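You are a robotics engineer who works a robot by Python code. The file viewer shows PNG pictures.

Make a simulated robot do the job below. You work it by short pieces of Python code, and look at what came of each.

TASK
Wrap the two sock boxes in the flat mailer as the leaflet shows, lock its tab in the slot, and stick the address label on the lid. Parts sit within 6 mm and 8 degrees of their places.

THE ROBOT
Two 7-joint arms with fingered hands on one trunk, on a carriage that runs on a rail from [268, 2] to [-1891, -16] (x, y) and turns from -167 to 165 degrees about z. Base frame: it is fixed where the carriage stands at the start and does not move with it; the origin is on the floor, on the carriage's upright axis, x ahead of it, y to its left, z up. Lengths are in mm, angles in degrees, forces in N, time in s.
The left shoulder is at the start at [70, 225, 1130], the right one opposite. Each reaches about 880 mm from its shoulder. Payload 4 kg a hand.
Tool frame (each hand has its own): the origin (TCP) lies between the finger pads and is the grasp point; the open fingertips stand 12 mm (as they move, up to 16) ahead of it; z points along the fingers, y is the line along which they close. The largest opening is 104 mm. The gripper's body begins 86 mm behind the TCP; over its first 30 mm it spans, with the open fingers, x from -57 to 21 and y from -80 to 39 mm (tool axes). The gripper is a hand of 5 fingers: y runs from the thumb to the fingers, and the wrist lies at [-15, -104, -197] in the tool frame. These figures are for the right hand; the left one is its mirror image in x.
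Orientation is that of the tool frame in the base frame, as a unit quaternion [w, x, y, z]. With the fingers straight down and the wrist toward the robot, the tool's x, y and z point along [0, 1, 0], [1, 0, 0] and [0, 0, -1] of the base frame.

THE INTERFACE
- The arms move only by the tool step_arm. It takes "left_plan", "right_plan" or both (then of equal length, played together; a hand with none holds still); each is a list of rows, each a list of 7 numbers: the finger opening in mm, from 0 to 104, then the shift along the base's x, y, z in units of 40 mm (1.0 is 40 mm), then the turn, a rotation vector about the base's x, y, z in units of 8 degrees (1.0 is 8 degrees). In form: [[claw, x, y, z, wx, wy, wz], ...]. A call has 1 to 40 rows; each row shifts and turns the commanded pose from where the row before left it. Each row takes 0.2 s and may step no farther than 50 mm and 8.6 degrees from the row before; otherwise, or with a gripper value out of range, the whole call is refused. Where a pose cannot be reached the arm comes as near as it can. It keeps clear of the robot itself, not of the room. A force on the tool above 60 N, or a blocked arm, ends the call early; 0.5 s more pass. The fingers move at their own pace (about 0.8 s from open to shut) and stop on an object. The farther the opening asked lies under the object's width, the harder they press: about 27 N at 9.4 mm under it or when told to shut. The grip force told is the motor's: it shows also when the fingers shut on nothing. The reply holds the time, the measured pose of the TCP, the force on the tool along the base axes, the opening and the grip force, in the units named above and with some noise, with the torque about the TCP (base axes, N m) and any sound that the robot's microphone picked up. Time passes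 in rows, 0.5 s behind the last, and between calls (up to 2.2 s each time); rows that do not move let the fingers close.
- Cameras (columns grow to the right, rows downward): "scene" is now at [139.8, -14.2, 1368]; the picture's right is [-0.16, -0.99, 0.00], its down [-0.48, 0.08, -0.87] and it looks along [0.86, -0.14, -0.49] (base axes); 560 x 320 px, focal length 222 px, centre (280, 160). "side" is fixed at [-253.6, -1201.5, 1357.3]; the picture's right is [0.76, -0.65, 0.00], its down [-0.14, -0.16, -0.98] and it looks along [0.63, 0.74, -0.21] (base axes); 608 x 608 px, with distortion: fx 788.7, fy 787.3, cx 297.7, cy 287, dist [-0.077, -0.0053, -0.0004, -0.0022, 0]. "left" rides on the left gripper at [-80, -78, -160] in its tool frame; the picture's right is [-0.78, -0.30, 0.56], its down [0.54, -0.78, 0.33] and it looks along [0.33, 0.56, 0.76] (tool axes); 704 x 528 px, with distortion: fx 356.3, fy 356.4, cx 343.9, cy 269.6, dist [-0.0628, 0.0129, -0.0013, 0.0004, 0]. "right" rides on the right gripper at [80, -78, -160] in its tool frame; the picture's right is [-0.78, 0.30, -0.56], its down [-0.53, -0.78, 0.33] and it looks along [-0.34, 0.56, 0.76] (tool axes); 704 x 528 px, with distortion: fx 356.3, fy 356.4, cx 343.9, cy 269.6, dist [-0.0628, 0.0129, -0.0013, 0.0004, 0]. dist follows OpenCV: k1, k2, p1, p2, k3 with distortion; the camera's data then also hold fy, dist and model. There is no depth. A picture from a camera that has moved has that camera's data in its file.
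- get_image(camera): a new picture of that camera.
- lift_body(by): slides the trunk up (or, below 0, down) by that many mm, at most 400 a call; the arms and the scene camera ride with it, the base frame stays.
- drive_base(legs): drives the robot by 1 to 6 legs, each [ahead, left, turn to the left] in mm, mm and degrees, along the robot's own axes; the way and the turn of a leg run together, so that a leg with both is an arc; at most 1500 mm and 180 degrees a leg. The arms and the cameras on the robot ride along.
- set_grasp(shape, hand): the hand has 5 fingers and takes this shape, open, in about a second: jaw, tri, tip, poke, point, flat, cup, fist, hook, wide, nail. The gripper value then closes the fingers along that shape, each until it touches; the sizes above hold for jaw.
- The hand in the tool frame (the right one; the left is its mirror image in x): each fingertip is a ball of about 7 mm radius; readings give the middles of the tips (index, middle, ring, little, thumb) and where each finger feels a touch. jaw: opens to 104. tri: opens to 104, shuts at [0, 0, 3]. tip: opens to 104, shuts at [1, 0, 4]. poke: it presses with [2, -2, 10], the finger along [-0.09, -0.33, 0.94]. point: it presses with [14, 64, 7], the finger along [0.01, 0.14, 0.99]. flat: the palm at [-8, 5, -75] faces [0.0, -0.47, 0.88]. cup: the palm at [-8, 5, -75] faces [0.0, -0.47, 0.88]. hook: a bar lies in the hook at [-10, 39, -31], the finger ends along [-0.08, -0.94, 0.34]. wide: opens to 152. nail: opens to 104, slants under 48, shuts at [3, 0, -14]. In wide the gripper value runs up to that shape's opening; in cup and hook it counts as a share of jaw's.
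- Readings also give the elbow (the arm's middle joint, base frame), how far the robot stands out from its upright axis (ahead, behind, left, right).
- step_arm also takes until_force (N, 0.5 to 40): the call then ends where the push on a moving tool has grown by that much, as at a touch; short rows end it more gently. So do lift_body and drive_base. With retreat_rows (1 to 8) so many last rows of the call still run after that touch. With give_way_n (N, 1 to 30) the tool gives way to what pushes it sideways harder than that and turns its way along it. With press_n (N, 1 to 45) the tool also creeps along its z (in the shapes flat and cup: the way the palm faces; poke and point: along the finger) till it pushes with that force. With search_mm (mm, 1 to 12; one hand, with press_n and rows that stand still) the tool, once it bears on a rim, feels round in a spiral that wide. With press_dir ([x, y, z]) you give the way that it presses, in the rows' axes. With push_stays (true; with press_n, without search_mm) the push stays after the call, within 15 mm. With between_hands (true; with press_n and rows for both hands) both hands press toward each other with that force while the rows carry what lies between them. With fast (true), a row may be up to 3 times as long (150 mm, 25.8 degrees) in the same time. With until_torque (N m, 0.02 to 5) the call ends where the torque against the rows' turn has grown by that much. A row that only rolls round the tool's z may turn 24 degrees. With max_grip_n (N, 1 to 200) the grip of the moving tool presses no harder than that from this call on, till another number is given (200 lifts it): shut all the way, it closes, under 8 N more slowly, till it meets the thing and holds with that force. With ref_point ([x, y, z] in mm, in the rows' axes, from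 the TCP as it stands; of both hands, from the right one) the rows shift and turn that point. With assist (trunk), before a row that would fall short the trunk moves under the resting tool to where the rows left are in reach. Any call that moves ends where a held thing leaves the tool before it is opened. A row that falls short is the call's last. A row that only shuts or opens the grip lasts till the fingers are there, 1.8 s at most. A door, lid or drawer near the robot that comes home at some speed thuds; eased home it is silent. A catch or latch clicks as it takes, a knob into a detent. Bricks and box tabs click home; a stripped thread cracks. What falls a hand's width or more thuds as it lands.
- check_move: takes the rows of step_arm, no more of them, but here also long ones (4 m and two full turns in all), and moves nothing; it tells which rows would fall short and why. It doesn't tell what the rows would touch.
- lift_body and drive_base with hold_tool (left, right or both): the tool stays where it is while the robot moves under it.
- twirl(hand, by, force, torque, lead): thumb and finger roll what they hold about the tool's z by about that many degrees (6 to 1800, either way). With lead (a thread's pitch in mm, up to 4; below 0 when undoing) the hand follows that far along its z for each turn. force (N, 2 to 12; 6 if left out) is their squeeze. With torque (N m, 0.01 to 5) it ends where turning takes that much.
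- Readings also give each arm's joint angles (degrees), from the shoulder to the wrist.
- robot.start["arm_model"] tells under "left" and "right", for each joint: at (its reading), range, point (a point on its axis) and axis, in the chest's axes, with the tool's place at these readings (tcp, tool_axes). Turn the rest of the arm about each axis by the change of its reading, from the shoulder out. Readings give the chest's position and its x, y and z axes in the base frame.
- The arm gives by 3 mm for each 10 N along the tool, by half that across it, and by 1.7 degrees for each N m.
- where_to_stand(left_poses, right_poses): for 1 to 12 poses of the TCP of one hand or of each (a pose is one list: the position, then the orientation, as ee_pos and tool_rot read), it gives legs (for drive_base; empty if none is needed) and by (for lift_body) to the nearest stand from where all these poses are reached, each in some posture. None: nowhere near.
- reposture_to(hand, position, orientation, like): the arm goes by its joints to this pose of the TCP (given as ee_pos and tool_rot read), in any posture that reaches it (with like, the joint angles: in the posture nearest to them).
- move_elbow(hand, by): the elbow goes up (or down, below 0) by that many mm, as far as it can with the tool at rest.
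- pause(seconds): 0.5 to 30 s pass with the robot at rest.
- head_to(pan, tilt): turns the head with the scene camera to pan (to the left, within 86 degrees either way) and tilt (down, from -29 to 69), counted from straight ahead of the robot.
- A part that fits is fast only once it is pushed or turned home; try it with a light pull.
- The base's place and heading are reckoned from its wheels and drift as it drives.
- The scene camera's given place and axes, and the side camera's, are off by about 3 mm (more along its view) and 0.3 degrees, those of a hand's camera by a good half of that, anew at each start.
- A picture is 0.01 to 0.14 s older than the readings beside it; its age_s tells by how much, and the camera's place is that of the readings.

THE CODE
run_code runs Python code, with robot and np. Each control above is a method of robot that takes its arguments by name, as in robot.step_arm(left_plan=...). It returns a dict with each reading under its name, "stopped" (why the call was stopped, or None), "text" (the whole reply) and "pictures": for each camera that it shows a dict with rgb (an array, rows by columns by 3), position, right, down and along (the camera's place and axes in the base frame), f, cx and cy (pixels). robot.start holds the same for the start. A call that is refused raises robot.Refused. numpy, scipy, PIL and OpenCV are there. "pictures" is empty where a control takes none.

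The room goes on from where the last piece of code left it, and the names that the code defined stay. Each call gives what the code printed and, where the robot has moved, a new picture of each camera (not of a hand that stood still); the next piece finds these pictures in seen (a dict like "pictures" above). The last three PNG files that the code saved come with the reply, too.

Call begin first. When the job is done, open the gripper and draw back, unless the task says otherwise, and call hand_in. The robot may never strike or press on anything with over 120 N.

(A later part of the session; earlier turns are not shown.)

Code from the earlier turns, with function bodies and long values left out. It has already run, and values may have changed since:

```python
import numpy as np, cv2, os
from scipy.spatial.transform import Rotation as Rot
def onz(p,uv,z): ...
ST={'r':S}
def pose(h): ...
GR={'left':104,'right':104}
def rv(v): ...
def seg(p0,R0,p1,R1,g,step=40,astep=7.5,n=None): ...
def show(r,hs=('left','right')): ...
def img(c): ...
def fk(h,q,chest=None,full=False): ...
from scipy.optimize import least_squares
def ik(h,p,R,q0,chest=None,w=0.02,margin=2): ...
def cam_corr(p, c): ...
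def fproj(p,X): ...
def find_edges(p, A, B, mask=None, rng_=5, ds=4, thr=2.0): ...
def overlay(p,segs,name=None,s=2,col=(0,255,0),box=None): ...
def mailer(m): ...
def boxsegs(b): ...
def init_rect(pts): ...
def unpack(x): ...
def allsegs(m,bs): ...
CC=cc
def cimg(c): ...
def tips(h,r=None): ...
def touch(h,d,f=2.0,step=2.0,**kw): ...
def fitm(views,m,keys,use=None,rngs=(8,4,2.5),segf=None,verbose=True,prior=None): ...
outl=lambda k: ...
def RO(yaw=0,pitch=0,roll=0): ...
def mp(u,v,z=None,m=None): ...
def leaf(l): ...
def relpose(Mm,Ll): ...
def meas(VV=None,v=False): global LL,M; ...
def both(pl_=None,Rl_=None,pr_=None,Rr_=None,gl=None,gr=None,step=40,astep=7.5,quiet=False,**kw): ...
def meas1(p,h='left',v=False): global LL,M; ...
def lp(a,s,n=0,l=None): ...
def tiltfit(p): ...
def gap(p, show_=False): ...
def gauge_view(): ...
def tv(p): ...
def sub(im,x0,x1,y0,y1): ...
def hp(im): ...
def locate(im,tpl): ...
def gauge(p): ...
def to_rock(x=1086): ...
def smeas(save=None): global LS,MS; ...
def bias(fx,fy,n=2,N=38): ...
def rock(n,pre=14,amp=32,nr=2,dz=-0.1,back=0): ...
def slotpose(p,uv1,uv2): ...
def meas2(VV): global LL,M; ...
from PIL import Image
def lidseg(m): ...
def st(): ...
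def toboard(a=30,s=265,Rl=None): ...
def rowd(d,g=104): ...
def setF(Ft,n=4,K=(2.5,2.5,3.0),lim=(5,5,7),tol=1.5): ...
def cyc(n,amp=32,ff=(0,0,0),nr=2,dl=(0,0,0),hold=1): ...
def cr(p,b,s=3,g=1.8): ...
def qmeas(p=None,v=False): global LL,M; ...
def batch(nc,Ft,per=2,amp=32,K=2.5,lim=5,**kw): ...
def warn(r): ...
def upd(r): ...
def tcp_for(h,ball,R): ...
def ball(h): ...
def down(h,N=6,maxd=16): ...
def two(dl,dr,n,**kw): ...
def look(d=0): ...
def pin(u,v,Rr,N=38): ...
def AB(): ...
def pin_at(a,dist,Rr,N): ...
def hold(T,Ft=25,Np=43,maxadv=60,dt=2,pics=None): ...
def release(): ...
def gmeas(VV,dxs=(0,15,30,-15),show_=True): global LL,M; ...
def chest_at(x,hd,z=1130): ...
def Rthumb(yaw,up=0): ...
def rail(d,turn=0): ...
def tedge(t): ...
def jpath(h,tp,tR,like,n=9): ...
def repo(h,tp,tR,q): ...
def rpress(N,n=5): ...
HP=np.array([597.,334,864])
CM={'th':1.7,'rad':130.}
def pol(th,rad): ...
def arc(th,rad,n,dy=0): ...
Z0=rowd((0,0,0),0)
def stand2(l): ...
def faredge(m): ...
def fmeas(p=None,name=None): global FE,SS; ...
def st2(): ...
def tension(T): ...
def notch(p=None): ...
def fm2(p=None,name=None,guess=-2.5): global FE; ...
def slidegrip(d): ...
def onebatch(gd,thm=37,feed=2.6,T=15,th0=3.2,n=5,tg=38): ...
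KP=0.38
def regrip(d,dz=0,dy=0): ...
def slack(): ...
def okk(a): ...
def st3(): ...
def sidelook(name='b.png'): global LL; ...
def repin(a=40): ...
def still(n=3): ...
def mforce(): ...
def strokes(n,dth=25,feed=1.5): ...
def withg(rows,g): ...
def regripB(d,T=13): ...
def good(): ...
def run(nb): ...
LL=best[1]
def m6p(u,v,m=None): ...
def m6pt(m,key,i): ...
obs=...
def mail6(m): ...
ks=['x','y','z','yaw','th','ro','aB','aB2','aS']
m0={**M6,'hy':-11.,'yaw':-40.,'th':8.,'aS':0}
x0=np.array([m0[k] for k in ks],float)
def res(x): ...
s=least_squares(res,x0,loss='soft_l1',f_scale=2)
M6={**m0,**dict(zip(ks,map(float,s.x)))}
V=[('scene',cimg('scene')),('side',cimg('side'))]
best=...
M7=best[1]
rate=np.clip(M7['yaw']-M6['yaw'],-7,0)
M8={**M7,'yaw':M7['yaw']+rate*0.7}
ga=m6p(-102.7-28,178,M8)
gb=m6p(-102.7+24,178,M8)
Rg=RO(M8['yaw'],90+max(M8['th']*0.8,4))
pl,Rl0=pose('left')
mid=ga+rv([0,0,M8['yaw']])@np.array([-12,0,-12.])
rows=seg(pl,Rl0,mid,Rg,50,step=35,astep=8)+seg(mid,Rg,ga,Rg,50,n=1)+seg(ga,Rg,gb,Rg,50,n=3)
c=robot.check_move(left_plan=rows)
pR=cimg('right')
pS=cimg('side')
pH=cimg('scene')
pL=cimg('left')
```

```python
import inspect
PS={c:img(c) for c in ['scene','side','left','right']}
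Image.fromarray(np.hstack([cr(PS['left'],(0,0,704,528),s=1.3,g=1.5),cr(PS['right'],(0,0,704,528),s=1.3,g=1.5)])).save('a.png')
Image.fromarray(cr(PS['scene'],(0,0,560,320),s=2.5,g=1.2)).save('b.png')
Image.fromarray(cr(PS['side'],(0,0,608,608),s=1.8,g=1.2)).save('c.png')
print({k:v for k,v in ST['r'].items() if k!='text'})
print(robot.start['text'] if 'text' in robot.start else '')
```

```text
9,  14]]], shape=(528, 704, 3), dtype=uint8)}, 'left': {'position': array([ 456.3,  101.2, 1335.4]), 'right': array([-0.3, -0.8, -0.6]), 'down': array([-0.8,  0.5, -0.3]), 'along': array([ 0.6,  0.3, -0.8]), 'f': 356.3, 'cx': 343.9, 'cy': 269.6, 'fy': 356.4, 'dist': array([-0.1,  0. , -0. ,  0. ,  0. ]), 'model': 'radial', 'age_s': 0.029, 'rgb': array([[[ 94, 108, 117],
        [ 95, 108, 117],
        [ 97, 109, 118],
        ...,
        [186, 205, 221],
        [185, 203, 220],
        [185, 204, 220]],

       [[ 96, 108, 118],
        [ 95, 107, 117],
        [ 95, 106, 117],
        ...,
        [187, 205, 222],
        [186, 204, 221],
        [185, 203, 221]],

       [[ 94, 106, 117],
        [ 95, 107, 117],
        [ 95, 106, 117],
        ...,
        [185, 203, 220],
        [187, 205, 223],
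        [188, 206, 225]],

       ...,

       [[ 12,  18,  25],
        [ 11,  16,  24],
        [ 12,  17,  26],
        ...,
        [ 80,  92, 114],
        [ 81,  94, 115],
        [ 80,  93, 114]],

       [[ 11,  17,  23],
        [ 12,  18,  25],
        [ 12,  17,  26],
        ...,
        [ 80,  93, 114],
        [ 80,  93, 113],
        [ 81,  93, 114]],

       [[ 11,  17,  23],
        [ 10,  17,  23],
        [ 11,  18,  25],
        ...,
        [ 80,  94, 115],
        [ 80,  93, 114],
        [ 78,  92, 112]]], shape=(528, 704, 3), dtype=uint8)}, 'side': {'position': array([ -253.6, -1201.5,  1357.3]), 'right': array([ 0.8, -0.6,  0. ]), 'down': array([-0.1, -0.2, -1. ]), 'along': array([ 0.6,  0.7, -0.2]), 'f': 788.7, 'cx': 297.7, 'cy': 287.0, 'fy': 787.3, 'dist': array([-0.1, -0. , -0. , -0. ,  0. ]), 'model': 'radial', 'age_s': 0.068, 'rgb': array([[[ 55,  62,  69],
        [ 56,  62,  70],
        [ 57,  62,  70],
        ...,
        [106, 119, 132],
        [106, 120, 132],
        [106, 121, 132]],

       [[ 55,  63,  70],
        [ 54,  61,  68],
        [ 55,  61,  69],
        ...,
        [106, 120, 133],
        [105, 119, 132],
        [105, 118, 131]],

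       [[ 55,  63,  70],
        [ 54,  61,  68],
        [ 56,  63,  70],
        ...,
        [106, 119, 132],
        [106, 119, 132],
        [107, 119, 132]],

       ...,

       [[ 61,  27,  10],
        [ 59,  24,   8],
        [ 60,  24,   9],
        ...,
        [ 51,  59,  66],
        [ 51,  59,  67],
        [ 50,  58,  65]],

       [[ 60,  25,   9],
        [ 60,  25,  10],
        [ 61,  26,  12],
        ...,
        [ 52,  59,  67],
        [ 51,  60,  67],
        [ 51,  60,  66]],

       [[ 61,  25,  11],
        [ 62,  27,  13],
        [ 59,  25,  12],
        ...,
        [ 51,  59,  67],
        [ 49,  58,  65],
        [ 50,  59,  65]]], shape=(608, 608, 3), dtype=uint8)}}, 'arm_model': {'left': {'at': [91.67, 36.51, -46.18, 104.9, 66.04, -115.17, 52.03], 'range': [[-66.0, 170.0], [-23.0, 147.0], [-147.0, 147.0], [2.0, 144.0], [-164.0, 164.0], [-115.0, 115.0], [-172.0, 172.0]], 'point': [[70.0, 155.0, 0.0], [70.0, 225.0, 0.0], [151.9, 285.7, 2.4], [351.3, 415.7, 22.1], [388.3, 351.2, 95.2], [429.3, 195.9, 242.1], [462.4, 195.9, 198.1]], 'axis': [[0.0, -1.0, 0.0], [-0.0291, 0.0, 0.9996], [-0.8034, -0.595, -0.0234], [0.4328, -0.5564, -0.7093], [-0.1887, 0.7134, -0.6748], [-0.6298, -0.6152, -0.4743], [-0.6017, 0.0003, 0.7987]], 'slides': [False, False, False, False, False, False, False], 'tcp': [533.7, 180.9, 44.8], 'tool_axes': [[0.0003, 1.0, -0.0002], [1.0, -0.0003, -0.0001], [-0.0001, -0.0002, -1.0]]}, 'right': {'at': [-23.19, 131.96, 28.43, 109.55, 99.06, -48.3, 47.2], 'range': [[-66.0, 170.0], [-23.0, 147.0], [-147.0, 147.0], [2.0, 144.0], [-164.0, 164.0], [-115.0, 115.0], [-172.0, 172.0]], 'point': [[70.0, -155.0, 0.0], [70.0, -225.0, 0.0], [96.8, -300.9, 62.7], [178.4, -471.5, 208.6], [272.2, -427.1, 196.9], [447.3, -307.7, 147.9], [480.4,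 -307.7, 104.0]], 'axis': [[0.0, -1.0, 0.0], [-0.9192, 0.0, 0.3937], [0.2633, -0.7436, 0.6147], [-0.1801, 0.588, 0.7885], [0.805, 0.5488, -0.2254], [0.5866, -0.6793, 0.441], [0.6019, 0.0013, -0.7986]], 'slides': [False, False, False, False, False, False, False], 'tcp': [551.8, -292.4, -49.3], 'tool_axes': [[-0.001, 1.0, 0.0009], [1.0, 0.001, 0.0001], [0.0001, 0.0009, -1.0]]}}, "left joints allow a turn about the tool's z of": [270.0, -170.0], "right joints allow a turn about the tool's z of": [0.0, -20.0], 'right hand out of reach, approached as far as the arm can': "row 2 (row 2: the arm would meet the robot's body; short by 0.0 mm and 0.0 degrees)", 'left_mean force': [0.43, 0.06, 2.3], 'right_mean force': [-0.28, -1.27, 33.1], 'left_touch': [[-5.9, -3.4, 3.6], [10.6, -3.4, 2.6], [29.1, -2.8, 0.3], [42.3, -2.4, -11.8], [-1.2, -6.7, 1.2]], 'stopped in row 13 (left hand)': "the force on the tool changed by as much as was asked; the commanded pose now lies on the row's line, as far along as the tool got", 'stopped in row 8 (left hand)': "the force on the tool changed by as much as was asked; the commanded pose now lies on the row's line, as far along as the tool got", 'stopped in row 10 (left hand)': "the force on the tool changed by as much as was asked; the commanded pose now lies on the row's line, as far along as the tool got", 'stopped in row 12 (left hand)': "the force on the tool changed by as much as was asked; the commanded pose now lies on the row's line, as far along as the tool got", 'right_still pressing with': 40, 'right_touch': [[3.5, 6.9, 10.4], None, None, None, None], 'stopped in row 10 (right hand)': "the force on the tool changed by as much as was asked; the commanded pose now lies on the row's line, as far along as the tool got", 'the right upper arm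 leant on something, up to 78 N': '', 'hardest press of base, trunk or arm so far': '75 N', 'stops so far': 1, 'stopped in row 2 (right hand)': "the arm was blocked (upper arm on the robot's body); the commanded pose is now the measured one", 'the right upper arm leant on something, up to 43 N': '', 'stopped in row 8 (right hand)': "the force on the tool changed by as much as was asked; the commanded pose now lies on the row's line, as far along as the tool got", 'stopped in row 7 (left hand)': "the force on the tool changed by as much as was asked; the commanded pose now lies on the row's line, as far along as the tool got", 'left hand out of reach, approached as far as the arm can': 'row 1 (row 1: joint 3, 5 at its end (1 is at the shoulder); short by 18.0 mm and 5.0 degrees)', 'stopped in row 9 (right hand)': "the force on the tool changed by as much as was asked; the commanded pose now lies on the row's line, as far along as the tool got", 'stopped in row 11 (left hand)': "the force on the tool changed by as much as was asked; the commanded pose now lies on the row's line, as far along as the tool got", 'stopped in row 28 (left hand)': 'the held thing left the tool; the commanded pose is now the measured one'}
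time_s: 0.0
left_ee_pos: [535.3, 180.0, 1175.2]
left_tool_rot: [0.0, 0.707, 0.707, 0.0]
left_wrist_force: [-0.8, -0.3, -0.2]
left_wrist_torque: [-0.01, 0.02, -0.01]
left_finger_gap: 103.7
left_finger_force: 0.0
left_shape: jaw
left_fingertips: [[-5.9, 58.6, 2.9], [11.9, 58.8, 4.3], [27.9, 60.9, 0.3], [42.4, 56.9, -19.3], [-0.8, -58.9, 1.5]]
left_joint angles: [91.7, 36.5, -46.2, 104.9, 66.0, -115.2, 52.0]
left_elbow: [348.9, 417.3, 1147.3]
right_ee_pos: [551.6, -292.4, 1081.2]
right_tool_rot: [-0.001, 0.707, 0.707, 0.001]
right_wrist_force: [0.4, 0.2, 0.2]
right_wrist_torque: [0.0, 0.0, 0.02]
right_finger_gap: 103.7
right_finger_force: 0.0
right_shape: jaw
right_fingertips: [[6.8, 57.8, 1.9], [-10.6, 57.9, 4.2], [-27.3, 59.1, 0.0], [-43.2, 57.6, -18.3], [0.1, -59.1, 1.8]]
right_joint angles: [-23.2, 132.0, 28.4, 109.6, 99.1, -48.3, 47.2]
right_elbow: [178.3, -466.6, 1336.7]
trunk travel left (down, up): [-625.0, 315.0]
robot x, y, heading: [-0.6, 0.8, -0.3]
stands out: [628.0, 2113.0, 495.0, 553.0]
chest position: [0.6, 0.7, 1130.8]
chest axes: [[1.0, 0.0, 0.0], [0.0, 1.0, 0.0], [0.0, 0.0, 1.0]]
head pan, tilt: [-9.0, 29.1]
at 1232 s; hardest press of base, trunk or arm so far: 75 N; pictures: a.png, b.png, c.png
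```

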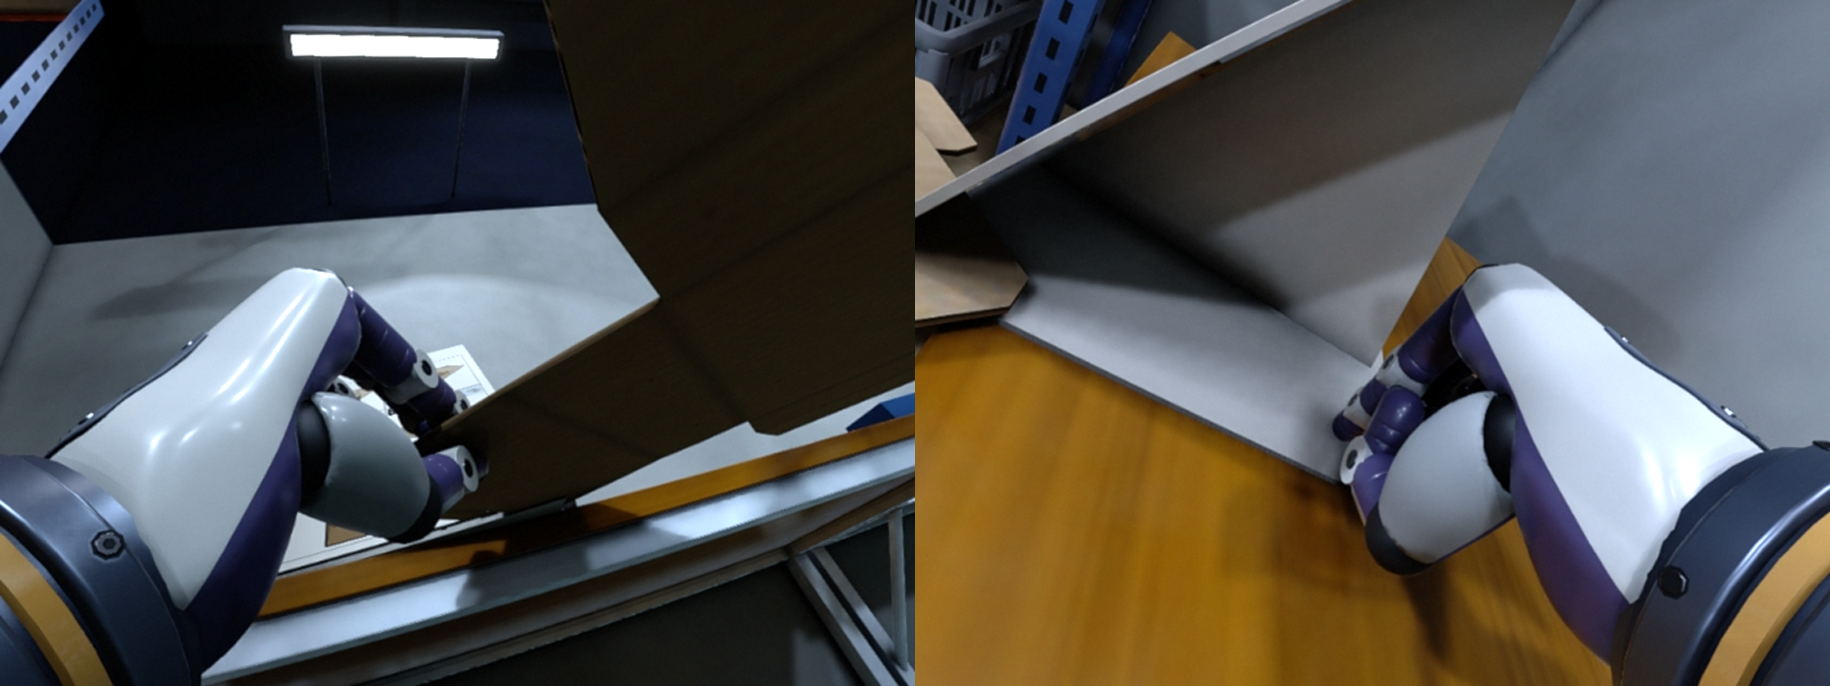

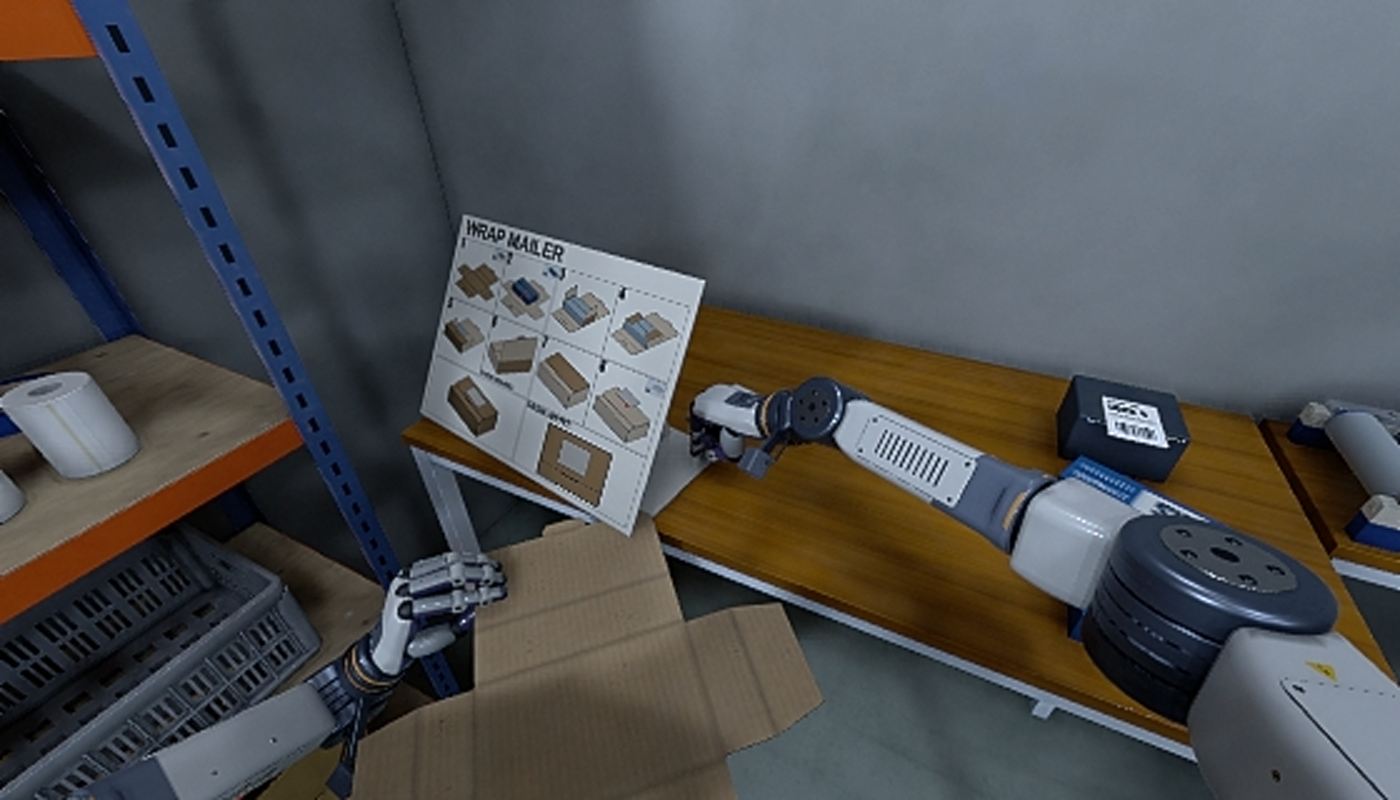

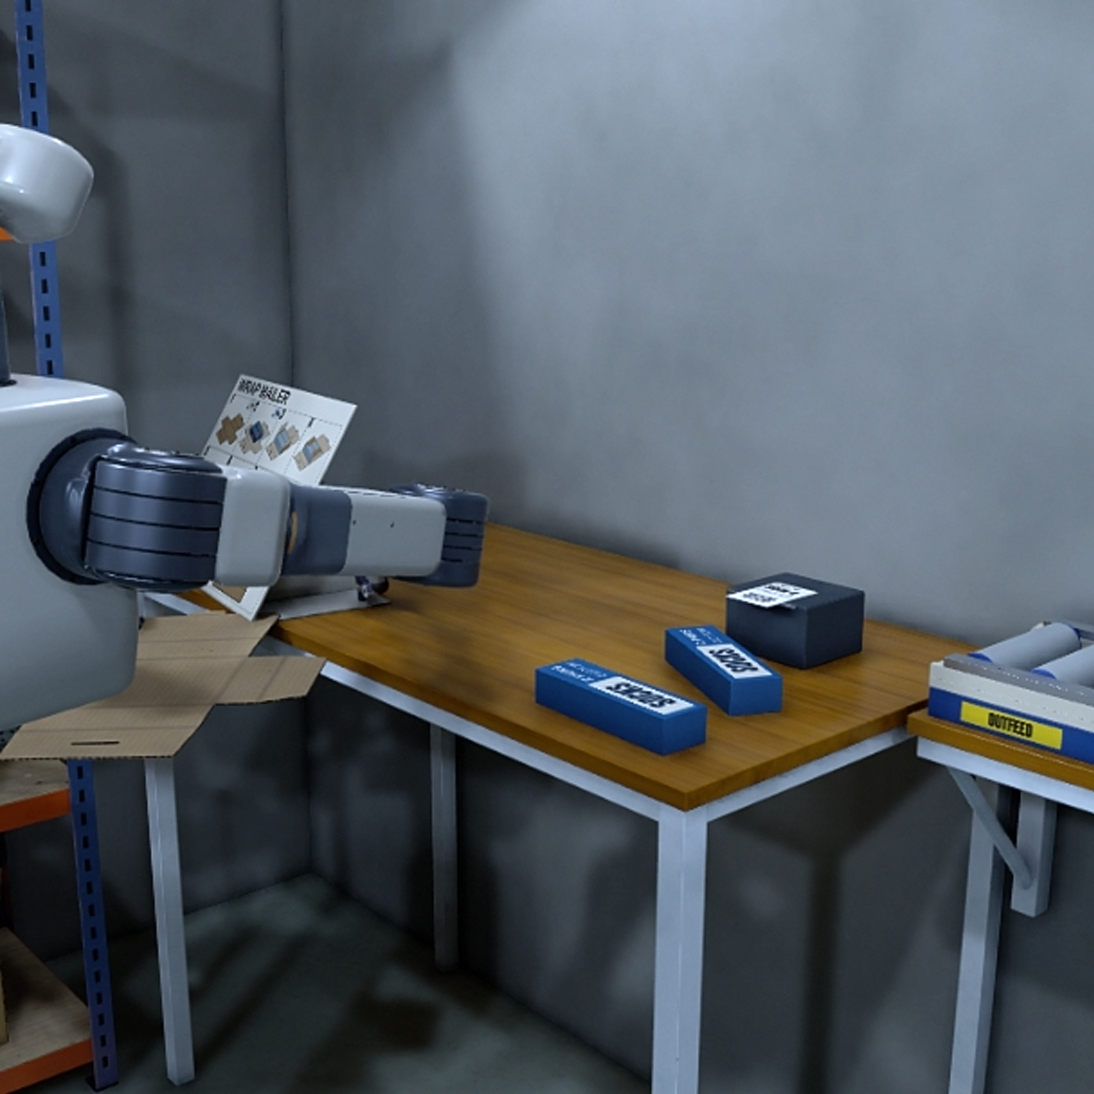

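```python
print(M6,M7,LL,HP,CM,KP)
PS={c:cimg(c) for c in ['scene','side','left','right']}
Image.fromarray(np.hstack([cr(PS['right'],(0,40,160,300),s=4,g=2.5),cr(PS['left'],(320,320,500,440),s=6,g=3.0)[:,:900].repeat(1,0)[np.minimum(np.arange(1040),719)]])).save('a.png')
Image.fromarray(cr(PS['scene'],(190,170,310,260),s=10,g=1.4)).save('b.png')
Image.fromarray(cr(PS['side'],(90,310,230,400),s=9,g=1.4)).save('c.png')
```

```text
{'x': 593.5146748582739, 'y': 338.1307538401508, 'z': 870.9435704031968, 'yaw': -36.8765843228487, 'L': np.float64(205.34125509741028), 'W': np.float64(127.53949101993729), 'ew': np.float64(122.50984042548728), 'eh': np.float64(48.1682780843276), 'dl': np.float64(50.65782305685659), 'dw': np.float64(98.26047297812), 'fh': np.float64(52.70612516171254), 'sl': np.float64(61.78118965115148), 'sw': np.float64(193.13494513463175), 'so': 31, 'bh': np.float64(54.69725234553525), 'll': np.float64(96.77141471331018), 'tl': np.float64(15.305196291274733), 'tw': 50, 'aN': 0, 'aN2': 0, 'aF': 0, 'aF2': 0, 'aS': -7.3420565268704525, 'aS2': 0, 'aB': 18.12910965244905, 'aB2': -31.386730245214228, 'aT': 0, 'hy': -11.0, 'th': 3.9050285709633066, 'ro': -7.581537114524115} {'x': 593.5146748582739, 'y': 338.1307538401508, 'z': 870.9435704031968, 'yaw': -39.74451442527841, 'L': np.float64(205.34125509741028), 'W': np.float64(127.53949101993729), 'ew': np.float64(122.50984042548728), 'eh': np.float64(48.1682780843276), 'dl': np.float64(50.65782305685659), 'dw': np.float64(98.26047297812), 'fh': np.float64(52.70612516171254), 'sl': np.float64(61.78118965115148), 'sw': np.float64(193.13494513463175), 'so': 31, 'bh': np.float64(54.69725234553525), 'll': np.float64(96.77141471331018), 'tl': np.float64(15.305196291274733), 'tw': 50, 'aN': 0, 'aN2': 0, 'aF': 0, 'aF2': 0, 'aS':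 -7.3420565268704525, 'aS2': 0, 'aB': 18.12910965244905, 'aB2': -31.386730245214228, 'aT': 0, 'hy': -11.0, 'th': 4.076332580744195, 'ro': -7.581537114524115} {'x': 583.9167101260381, 'y': 306.1751880797199, 'z': 863.4743668022664, 'yaw': -7.773851751990938, 'roll': 0.005770963594812036, 'tilt': 59.3413751900736, 'w': 421.0799365541572, 'h': 302.7866659494779} [603. 324. 864.] {'th': 6, 'rad': 183.75342628972973} 0.38
at 1232 s; hardest press of base, trunk or arm so far: 75 N; pictures: a.png, b.png, c.png
```

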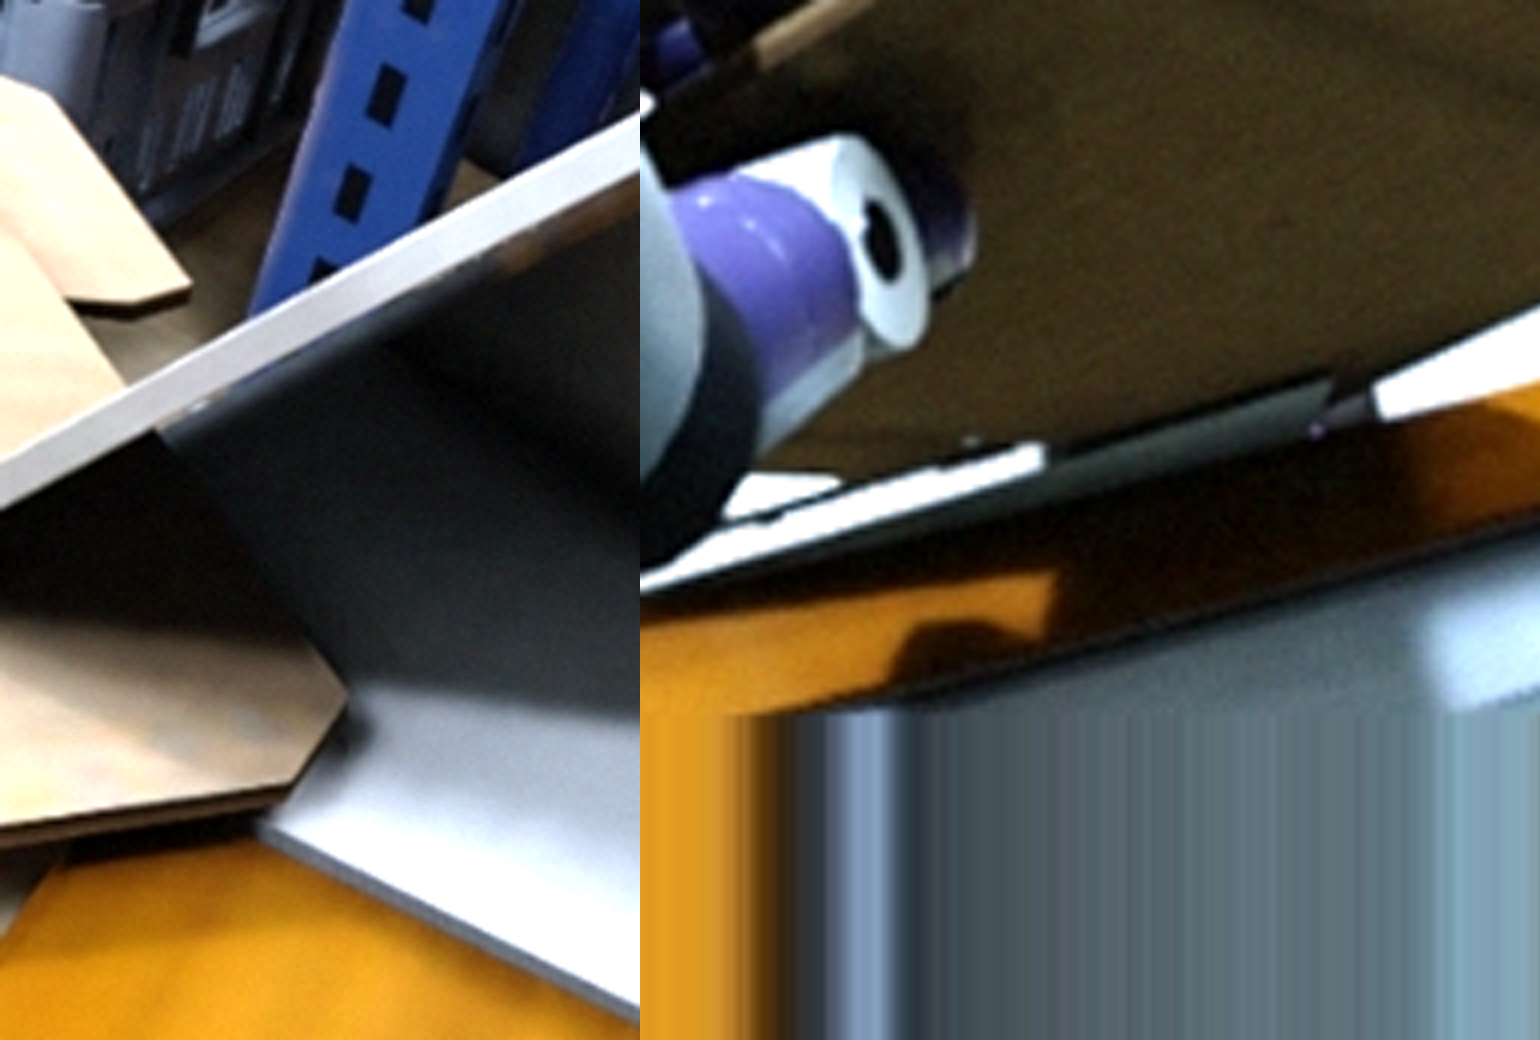

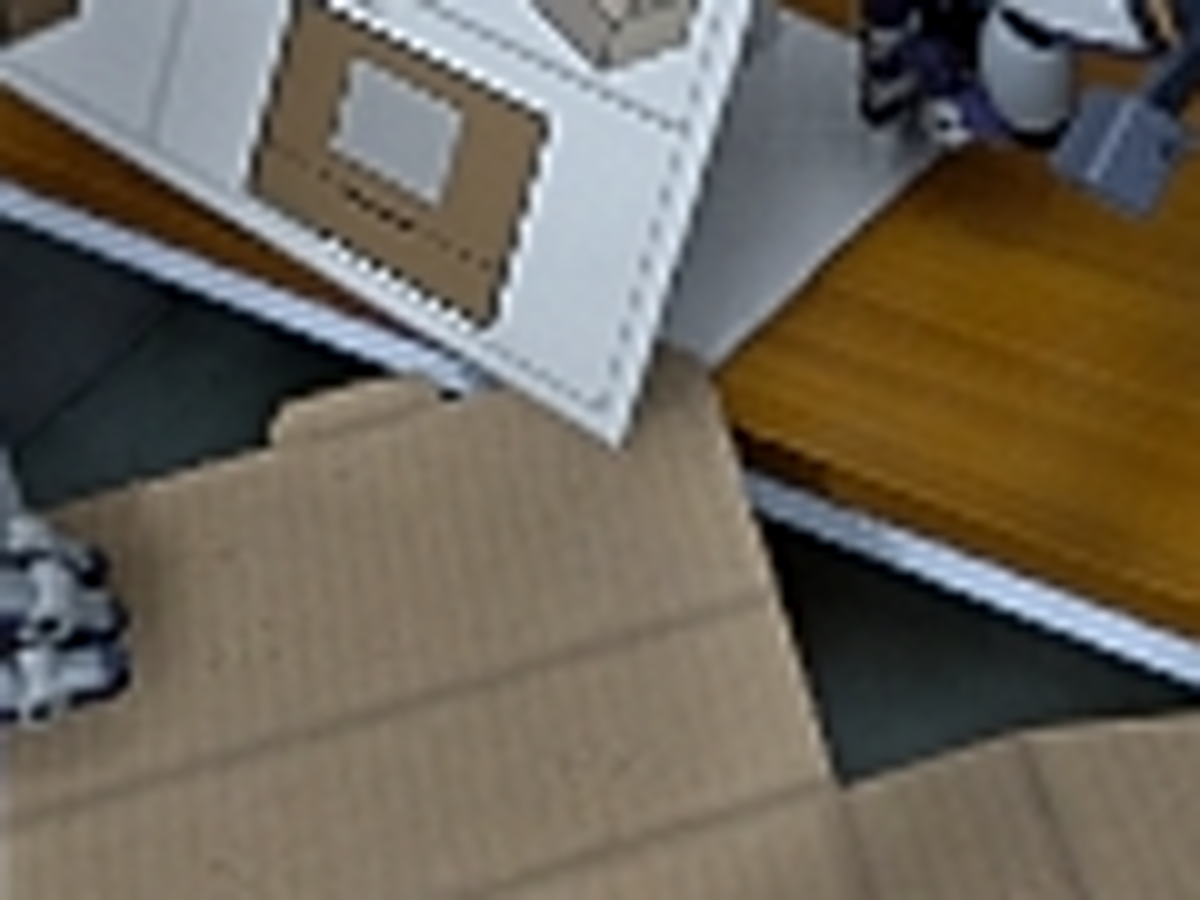

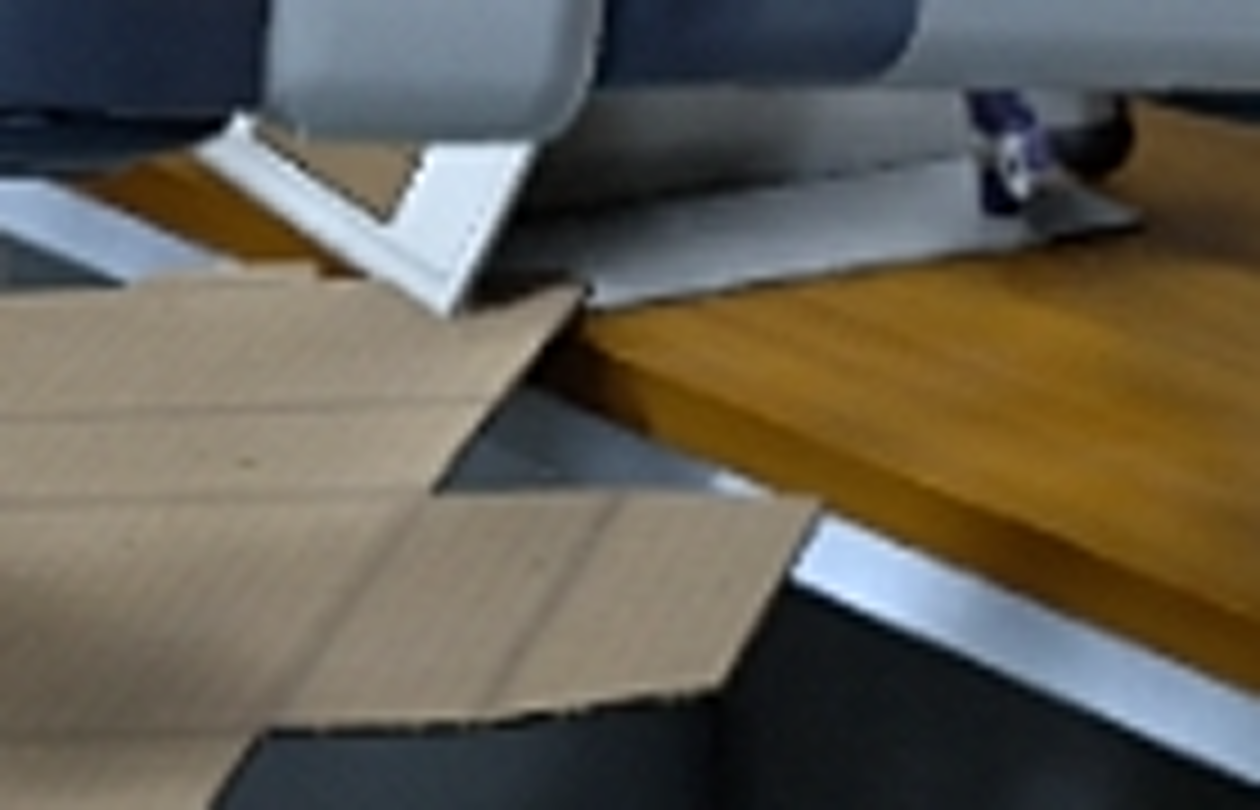

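```python
import time; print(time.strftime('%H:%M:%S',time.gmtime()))
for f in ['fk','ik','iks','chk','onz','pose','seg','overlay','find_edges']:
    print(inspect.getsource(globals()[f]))
r=ST['r']; print({k:r[k] for k in ['left_elbow','right_elbow','chest position','robot x, y, heading','trunk travel left (down, up)','stands out','left_joint angles','right_joint angles']})
print(CC.keys())
sc=PS['scene']; sd=PS['side']; pr=PS['right']
print('A scene',onz(sc,190+62.2-.5,170+44.5-.5,866),'A side',onz(sd,90+452/9-.5,310+317/9-.5,866))
print('B scene',onz(sc,190+50.5-.5,170+38.8-.5,866),'tab',onz(sc,190+43-.5,170+38-.5,866),onz(sc,190+46.5-.5,170+39.3-.5,866))
print('C right',onz(pr,350/4-.5,40+700/4-.5,868),onz(pr,295/4-.5,40+785/4-.5,868),'edge',onz(pr,160/4-.5,40+428/4-.5,867),'plate',onz(pr,258/4-.5,40+825/4-.5,863),onz(pr,640/4-.5,40+1010/4-.5,863),'tab',onz(pr,192/4-.5,40+287/4-.5,865),onz(pr,125/4-.5,40+302/4-.5,865),onz(pr,65/4-.5,40+298/4-.5,865))
```

```text
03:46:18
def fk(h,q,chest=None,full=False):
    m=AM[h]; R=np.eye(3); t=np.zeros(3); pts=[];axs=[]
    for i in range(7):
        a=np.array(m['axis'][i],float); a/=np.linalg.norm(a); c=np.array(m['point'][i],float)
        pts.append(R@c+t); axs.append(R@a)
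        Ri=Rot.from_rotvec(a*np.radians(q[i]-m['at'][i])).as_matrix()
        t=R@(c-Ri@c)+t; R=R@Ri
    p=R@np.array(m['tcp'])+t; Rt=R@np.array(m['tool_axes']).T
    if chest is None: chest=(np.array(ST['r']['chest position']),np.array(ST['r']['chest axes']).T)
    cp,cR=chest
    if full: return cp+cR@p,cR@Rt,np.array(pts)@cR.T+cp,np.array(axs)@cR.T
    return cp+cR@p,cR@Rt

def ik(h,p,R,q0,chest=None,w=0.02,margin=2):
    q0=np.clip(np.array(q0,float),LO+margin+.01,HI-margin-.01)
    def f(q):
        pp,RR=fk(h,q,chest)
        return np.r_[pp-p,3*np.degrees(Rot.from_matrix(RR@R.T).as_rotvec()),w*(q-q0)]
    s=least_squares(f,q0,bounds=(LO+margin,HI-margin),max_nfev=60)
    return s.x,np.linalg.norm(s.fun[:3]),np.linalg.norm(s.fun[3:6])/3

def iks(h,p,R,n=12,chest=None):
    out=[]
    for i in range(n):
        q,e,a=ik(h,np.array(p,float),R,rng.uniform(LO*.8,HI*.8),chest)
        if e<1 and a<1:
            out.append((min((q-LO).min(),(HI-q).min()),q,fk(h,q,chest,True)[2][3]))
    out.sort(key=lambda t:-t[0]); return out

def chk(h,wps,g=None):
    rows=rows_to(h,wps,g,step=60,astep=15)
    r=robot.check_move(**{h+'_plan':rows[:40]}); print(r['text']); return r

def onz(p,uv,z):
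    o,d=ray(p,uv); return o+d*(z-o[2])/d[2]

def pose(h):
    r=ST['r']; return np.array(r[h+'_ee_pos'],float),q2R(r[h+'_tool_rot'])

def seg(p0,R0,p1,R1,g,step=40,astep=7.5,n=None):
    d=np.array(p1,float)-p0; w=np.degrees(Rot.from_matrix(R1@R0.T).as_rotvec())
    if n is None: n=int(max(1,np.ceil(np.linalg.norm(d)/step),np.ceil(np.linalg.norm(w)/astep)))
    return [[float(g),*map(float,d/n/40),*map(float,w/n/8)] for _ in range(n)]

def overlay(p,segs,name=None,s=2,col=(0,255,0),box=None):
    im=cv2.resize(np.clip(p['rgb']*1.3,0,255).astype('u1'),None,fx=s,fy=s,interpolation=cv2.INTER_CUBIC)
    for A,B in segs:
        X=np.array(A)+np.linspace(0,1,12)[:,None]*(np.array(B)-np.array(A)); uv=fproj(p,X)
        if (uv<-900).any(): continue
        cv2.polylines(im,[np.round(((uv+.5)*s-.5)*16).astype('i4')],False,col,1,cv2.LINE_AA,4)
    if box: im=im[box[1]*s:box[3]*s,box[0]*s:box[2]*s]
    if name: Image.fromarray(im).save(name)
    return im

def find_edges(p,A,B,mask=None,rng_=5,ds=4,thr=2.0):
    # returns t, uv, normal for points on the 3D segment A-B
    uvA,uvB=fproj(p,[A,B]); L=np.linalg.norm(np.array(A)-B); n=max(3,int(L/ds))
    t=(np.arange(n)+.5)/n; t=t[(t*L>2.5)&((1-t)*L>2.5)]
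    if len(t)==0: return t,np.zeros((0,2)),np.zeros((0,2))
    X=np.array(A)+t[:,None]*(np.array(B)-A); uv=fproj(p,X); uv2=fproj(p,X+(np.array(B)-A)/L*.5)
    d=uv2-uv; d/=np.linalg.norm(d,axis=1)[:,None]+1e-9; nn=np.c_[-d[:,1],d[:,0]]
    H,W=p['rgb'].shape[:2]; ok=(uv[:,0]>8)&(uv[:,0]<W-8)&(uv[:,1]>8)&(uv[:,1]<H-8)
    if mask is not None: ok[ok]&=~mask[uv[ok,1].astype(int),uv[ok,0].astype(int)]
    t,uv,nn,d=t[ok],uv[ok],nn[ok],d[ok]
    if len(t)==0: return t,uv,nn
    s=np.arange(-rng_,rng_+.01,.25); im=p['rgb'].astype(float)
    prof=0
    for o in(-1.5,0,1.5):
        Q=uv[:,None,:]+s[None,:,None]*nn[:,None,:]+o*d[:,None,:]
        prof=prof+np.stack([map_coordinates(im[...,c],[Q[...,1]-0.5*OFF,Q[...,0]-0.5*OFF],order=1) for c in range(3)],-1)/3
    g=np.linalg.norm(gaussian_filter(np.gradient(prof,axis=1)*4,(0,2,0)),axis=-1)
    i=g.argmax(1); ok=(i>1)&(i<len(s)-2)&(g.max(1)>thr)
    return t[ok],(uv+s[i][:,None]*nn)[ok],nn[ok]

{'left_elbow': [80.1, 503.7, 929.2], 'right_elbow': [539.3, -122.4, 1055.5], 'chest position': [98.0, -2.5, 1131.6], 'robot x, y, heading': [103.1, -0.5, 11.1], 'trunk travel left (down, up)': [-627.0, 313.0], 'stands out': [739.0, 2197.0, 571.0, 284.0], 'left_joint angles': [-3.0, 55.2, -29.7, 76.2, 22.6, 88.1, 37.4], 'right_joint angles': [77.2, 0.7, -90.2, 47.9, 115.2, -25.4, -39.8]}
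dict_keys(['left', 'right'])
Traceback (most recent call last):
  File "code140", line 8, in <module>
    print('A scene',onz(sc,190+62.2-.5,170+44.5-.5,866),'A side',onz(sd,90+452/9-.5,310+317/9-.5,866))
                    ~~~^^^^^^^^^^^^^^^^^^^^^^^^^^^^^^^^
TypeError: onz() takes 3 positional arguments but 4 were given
at 1232 s; hardest press of base, trunk or arm so far: 75 N; pictures: none, as the robot has not moved
```

```python
def oz(p,x0,y0,s,X,Y,z): return onz(p,(x0+X/s-.5,y0+Y/s-.5),z)
print('A scene',oz(sc,190,170,10,622,445,866),'A side',oz(sd,90,310,9,452,317,866))
print('front',oz(sc,190,170,10,0,80,866),'B scene',oz(sc,190,170,10,505,388,866),'tab',oz(sc,190,170,10,430,380,866),oz(sc,190,170,10,465,393,866))
print('C right',oz(pr,0,40,4,350,700,868),oz(pr,0,40,4,295,785,868),'edge',oz(pr,0,40,4,160,428,867),'plate',oz(pr,0,40,4,258,825,863),oz(pr,0,40,4,640,1010,863))
print('tab',oz(pr,0,40,4,192,287,865),oz(pr,0,40,4,125,302,865),oz(pr,0,40,4,65,298,865))
print(pr['position'],pose('left'))
```

```text
A scene [580.4 317.4 866. ] A side [574.4 310.8 866. ]
front [623.5 603.4 866. ] B scene [583.4 360.6 866. ] tab [576.  382.5 866. ] [576.5 370.1 866. ]
C right [614.1 327.7 868. ] [613.9 314.  868. ] edge [585.9 356.6 867. ] plate [612.5 312.4 863. ] [649.4 306.5 863. ]
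tab [577.  387.3 865. ] [574.  378.1 865. ] [570.2 373.5 865. ]
[628.  200.3 983.7] (array([457.6, 408.5, 855.8]), array([[ 0.7, -0.1,  0.7],
       [ 0.7,  0. , -0.7],
       [ 0. ,  1. ,  0.1]]))
at 1232 s; hardest press of base, trunk or arm so far: 75 N; pictures: none, as the robot has not moved
```

```python
SY=-9.1; HX=rv([0,0,SY])@np.array([0,1.,0]); OX=rv([0,0,SY])@np.array([-1.,0,0]); BP=np.array([585.3,357.,864.5])
p0,R0=pose('left'); d0=p0-BP; r0=np.hypot(d0@OX,d0[2]); l0=d0@HX; th0=np.degrees(np.arctan2(-d0[2],d0@OX)); print(r0,l0,th0)
def lidR(th,dpsi): return Rot.from_rotvec(-HX*np.radians(th)).as_matrix()@rv([0,0,-dpsi])
Rl0=lidR(th0,0); dl=Rl0.T@d0; Rrel=Rl0.T@R0
def hp(th,dpsi,kp=1): return BP+lidR(th,dpsi)@dl, lidR(th0+(th-th0)*kp,dpsi)@Rrel
print(hp(20,0)[0])
q=np.array(ST['r']['left_joint angles'],float)
for kp in (1,0.5):
  qq=q.copy()
  for dpsi in (0,10,20,30,40,48):
    for th in (12,30):
        p,R=hp(th,dpsi,kp); qs,e,a=ik('left',p,R,qq); F=fk('left',qs,None,True)[2]
        if th==12: qq=qs
        print(kp,dpsi,th,p.round(0),qs.round(0),round(e,1),round(a,1),'elb',F[3].round(0),'wr',F[5].round(0))
```

```text
134.5195130438971 30.6550258592744 3.7081716191866114
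[465.3 407.3 818.5]
1 0 12 [460. 408. 837.] [  4.  47. -31.  64.  19.  99.  37.] 0.0 0.0 elb [105. 476. 895.] wr [349. 544. 698.]
1 0 30 [475. 406. 797.] [ 10.  28. -11.  45.   0. 113.  42.] 12.3 7.4 elb [161. 399. 838.] wr [384. 524. 645.]
1 10 12 [471. 430. 838.] [ 15.  45. -35.  50.  14. 109.  49.] 0.0 0.0 elb [154. 476. 897.] wr [385. 587. 704.]
1 10 30 [485. 427. 801.] [ 14.  33. -17.  43.   0. 113.  46.] 21.2 12.5 elb [172. 426. 857.] wr [396. 561. 671.]
1 20 12 [485. 449. 840.] [ 20.  40. -23.  41.   0. 113.  63.] 7.4 4.2 elb [185. 462. 890.] wr [412. 616. 723.]
1 20 30 [498. 447. 807.] [ 19.  37. -23.  41.  -0. 113.  49.] 30.8 17.9 elb [186. 449. 878.] wr [412. 592. 701.]
1 30 12 [502. 465. 843.] [ 26.  42. -29.  38.  -0. 113.  67.] 20.3 11.3 elb [203. 474. 907.] wr [431. 634. 747.]
1 30 30 [514. 463. 814.] [ 25.  41. -31.  39.  -0. 113.  51.] 40.8 23.4 elb [202. 468. 901.] wr [431. 617. 733.]
1 40 12 [522. 478. 847.] [ 32.  43. -36.  35.  -0. 113.  71.] 33.9 18.4 elb [222. 482. 924.] wr [451. 645. 770.]
1 40 30 [531. 477. 823.] [ 32.  44. -40.  37.  -0. 113.  53.] 51.0 29.0 elb [220. 484. 925.] wr [454. 635. 767.]
1 48 12 [539. 486. 851.] [ 36.  43. -41.  33.  -0. 113.  74.] 45.2 24.0 elb [237. 485. 936.] wr [468. 651. 788.]
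1 48 30 [547. 485. 831.] [ 38.  46. -49.  36.  -0. 113.  53.] 59.2 33.4 elb [235. 494. 946.] wr [474. 646. 796.]
0.5 0 12 [460. 408. 837.] [  1.  50. -31.  68.  20.  95.  38.] 0.0 0.0 elb [ 94. 484. 905.] wr [339. 545. 708.]
0.5 0 30 [475. 406. 797.] [ 13.  37. -34.  44.  15. 111.  38.] 0.0 0.0 elb [162. 440. 866.] wr [375. 539. 648.]
0.5 10 12 [471. 430. 838.] [ 13.  47. -35.  54.  15. 104.  50.] 0.0 0.0 elb [141. 484. 904.] wr [376. 588. 712.]
0.5 10 30 [485. 427. 801.] [ 16.  34. -21.  39.   0. 113.  52.] 7.9 4.5 elb [180. 435. 865.] wr [393. 576. 671.]
0.5 20 12 [485. 449. 840.] [ 21.  40. -25.  40.   0. 113.  65.] 3.6 2.0 elb [188. 465. 893.] wr [411. 621. 724.]
0.5 20 30 [498. 447. 807.] [ 21.  38. -26.  37.  -0. 113.  56.] 18.8 10.5 elb [195. 453. 884.] wr [410. 603. 700.]
0.5 30 12 [502. 465. 843.] [ 27.  42. -31.  37.  -0. 113.  70.] 16.9 9.2 elb [207. 475. 910.] wr [430. 638. 747.]
0.5 30 30 [514. 463. 814.] [ 27.  40. -32.  35.  -0. 113.  61.] 30.4 16.7 elb [211. 467. 903.] wr [429. 624. 729.]
0.5 40 12 [522. 478. 847.] [ 32.  43. -36.  34.  -0. 113.  74.] 30.9 16.5 elb [225. 481. 925.] wr [451. 648. 770.]
0.5 40 30 [531. 477. 823.] [ 32.  42. -39.  33.  -0. 113.  64.] 42.4 23.0 elb [228. 478. 922.] wr [451. 639. 758.]
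0.5 48 12 [539. 486. 851.] [ 37.  43. -41.  32.  -0. 113.  78.] 42.6 22.3 elb [240. 484. 936.] wr [468. 652. 786.]
0.5 48 30 [547. 485. 831.] [ 37.  43. -45.  32.  -0. 113.  67.] 52.3 27.9 elb [241. 483. 936.] wr [469. 647. 781.]
at 1232 s; hardest press of base, trunk or arm so far: 75 N; pictures: none, as the robot has not moved
```

```python
CS=dict(th=th0,ps=0.,hth=th0,hps=0.,ext=0.,dz=0.)
def cpose(s):
    e=dl/np.linalg.norm(dl)
    return BP+lidR(s['th'],s['ps'])@(dl+s['ext']*e+np.array([0,0,s['dz']])), lidR(s['hth'],s['hps'])@Rrel
def mv(n,g=0,**t):
    rows=[]; s0=dict(CS); a=cpose(s0)
    for i in range(n):
        s={k:s0[k]+(t.get(k,s0[k])-s0[k])*(i+1)/n for k in s0}; b=cpose(s); rows+=seg(*a,*b,g,n=1); a=b
    CS.update(t); return rows
def rep(mean=False):
    r=ST['r']; p=np.array(r['left_ee_pos']); d=p-BP; rr=np.hypot(d@OX,d[2]); th=np.degrees(np.arctan2(-d[2],d@OX)); F=np.array(r['left_mean force' if mean else 'left_wrist_force'],float)
    Rh=Rot.from_rotvec(-HX*np.radians(th)).as_matrix(); eo=Rh@OX; en=Rh@np.array([0,0,1.]); l=d@HX
    Fo,Fh,S=-F@eo,-F@HX,F@en
    print('  t%.1f %s th %.1f r %.1f l %.1f | pull %.1f lat %.1f S %.1f Mcw %.2f Tq%s | R%s F%s | j6 %.0f gf %.0f'%(r['time_s'],r['stopped'],th,rr,l,Fo,Fh,S,(Fh*rr-Fo*l)/1000,r['left_wrist_torque'],r['right_ee_pos'],r['right_wrist_force'],r['left_joint angles'][5],r['left_finger_force']))
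    return Fo,Fh,S
def L(rows,**kw):
    r=upd(robot.step_arm(left_plan=rows+[Z0]*2,**kw)); rep(True); return r
def cpt(p=None):
    p=p or cimg('right'); return p
def snap(PP,name='a.png'):
    Image.fromarray(np.hstack([cr(P,(0,60,120,300),s=3,g=2.5) for P in PP])).save(name)
print(Z0)
rpress(40,3); rep()
PP=[cimg('right')]
L(mv(3,th=15,hth=6,ext=2)); PP.append(cimg('right'))
rows=[]
for i in range(2):
    rows+=mv(2,th=24,hth=13,ps=CS['ps']+2.5,hps=CS['hps']+1)+mv(2,th=15,hth=6,ps=CS['ps']+2.5,hps=CS['hps']+1)
L(rows); PP.append(cimg('right')); snap(PP)
```

```text
[0, 0.0, 0.0, 0.0, 0, 0, 0]
  t1233.1 None th 3.6 r 134.5 l 30.2 | pull 0.6 lat 0.2 S 4.6 Mcw 0.01 Tq[0.17, -0.18, 0.0] | R[739.6, 312.0, 869.4] F[1.6, -2.4, 38.6] | j6 88 gf 27
  t1234.4 None th 12.6 r 134.7 l 31.4 | pull 3.9 lat 1.0 S 14.6 Mcw 0.01 Tq[0.24, -0.38, 0.09] | R[739.3, 311.6, 869.3] F[2.1, -0.9, 37.7] | j6 94 gf 27
  t1237.0 None th 14.1 r 130.6 l 52.3 | pull 1.0 lat 1.6 S 5.0 Mcw 0.16 Tq[0.2, -0.3, 0.04] | R[739.5, 312.4, 869.4] F[1.2, -0.2, 38.9] | j6 99 gf 27
at 1237 s; hardest press of base, trunk or arm so far: 75 N; pictures: scene, left, side, a.png
```

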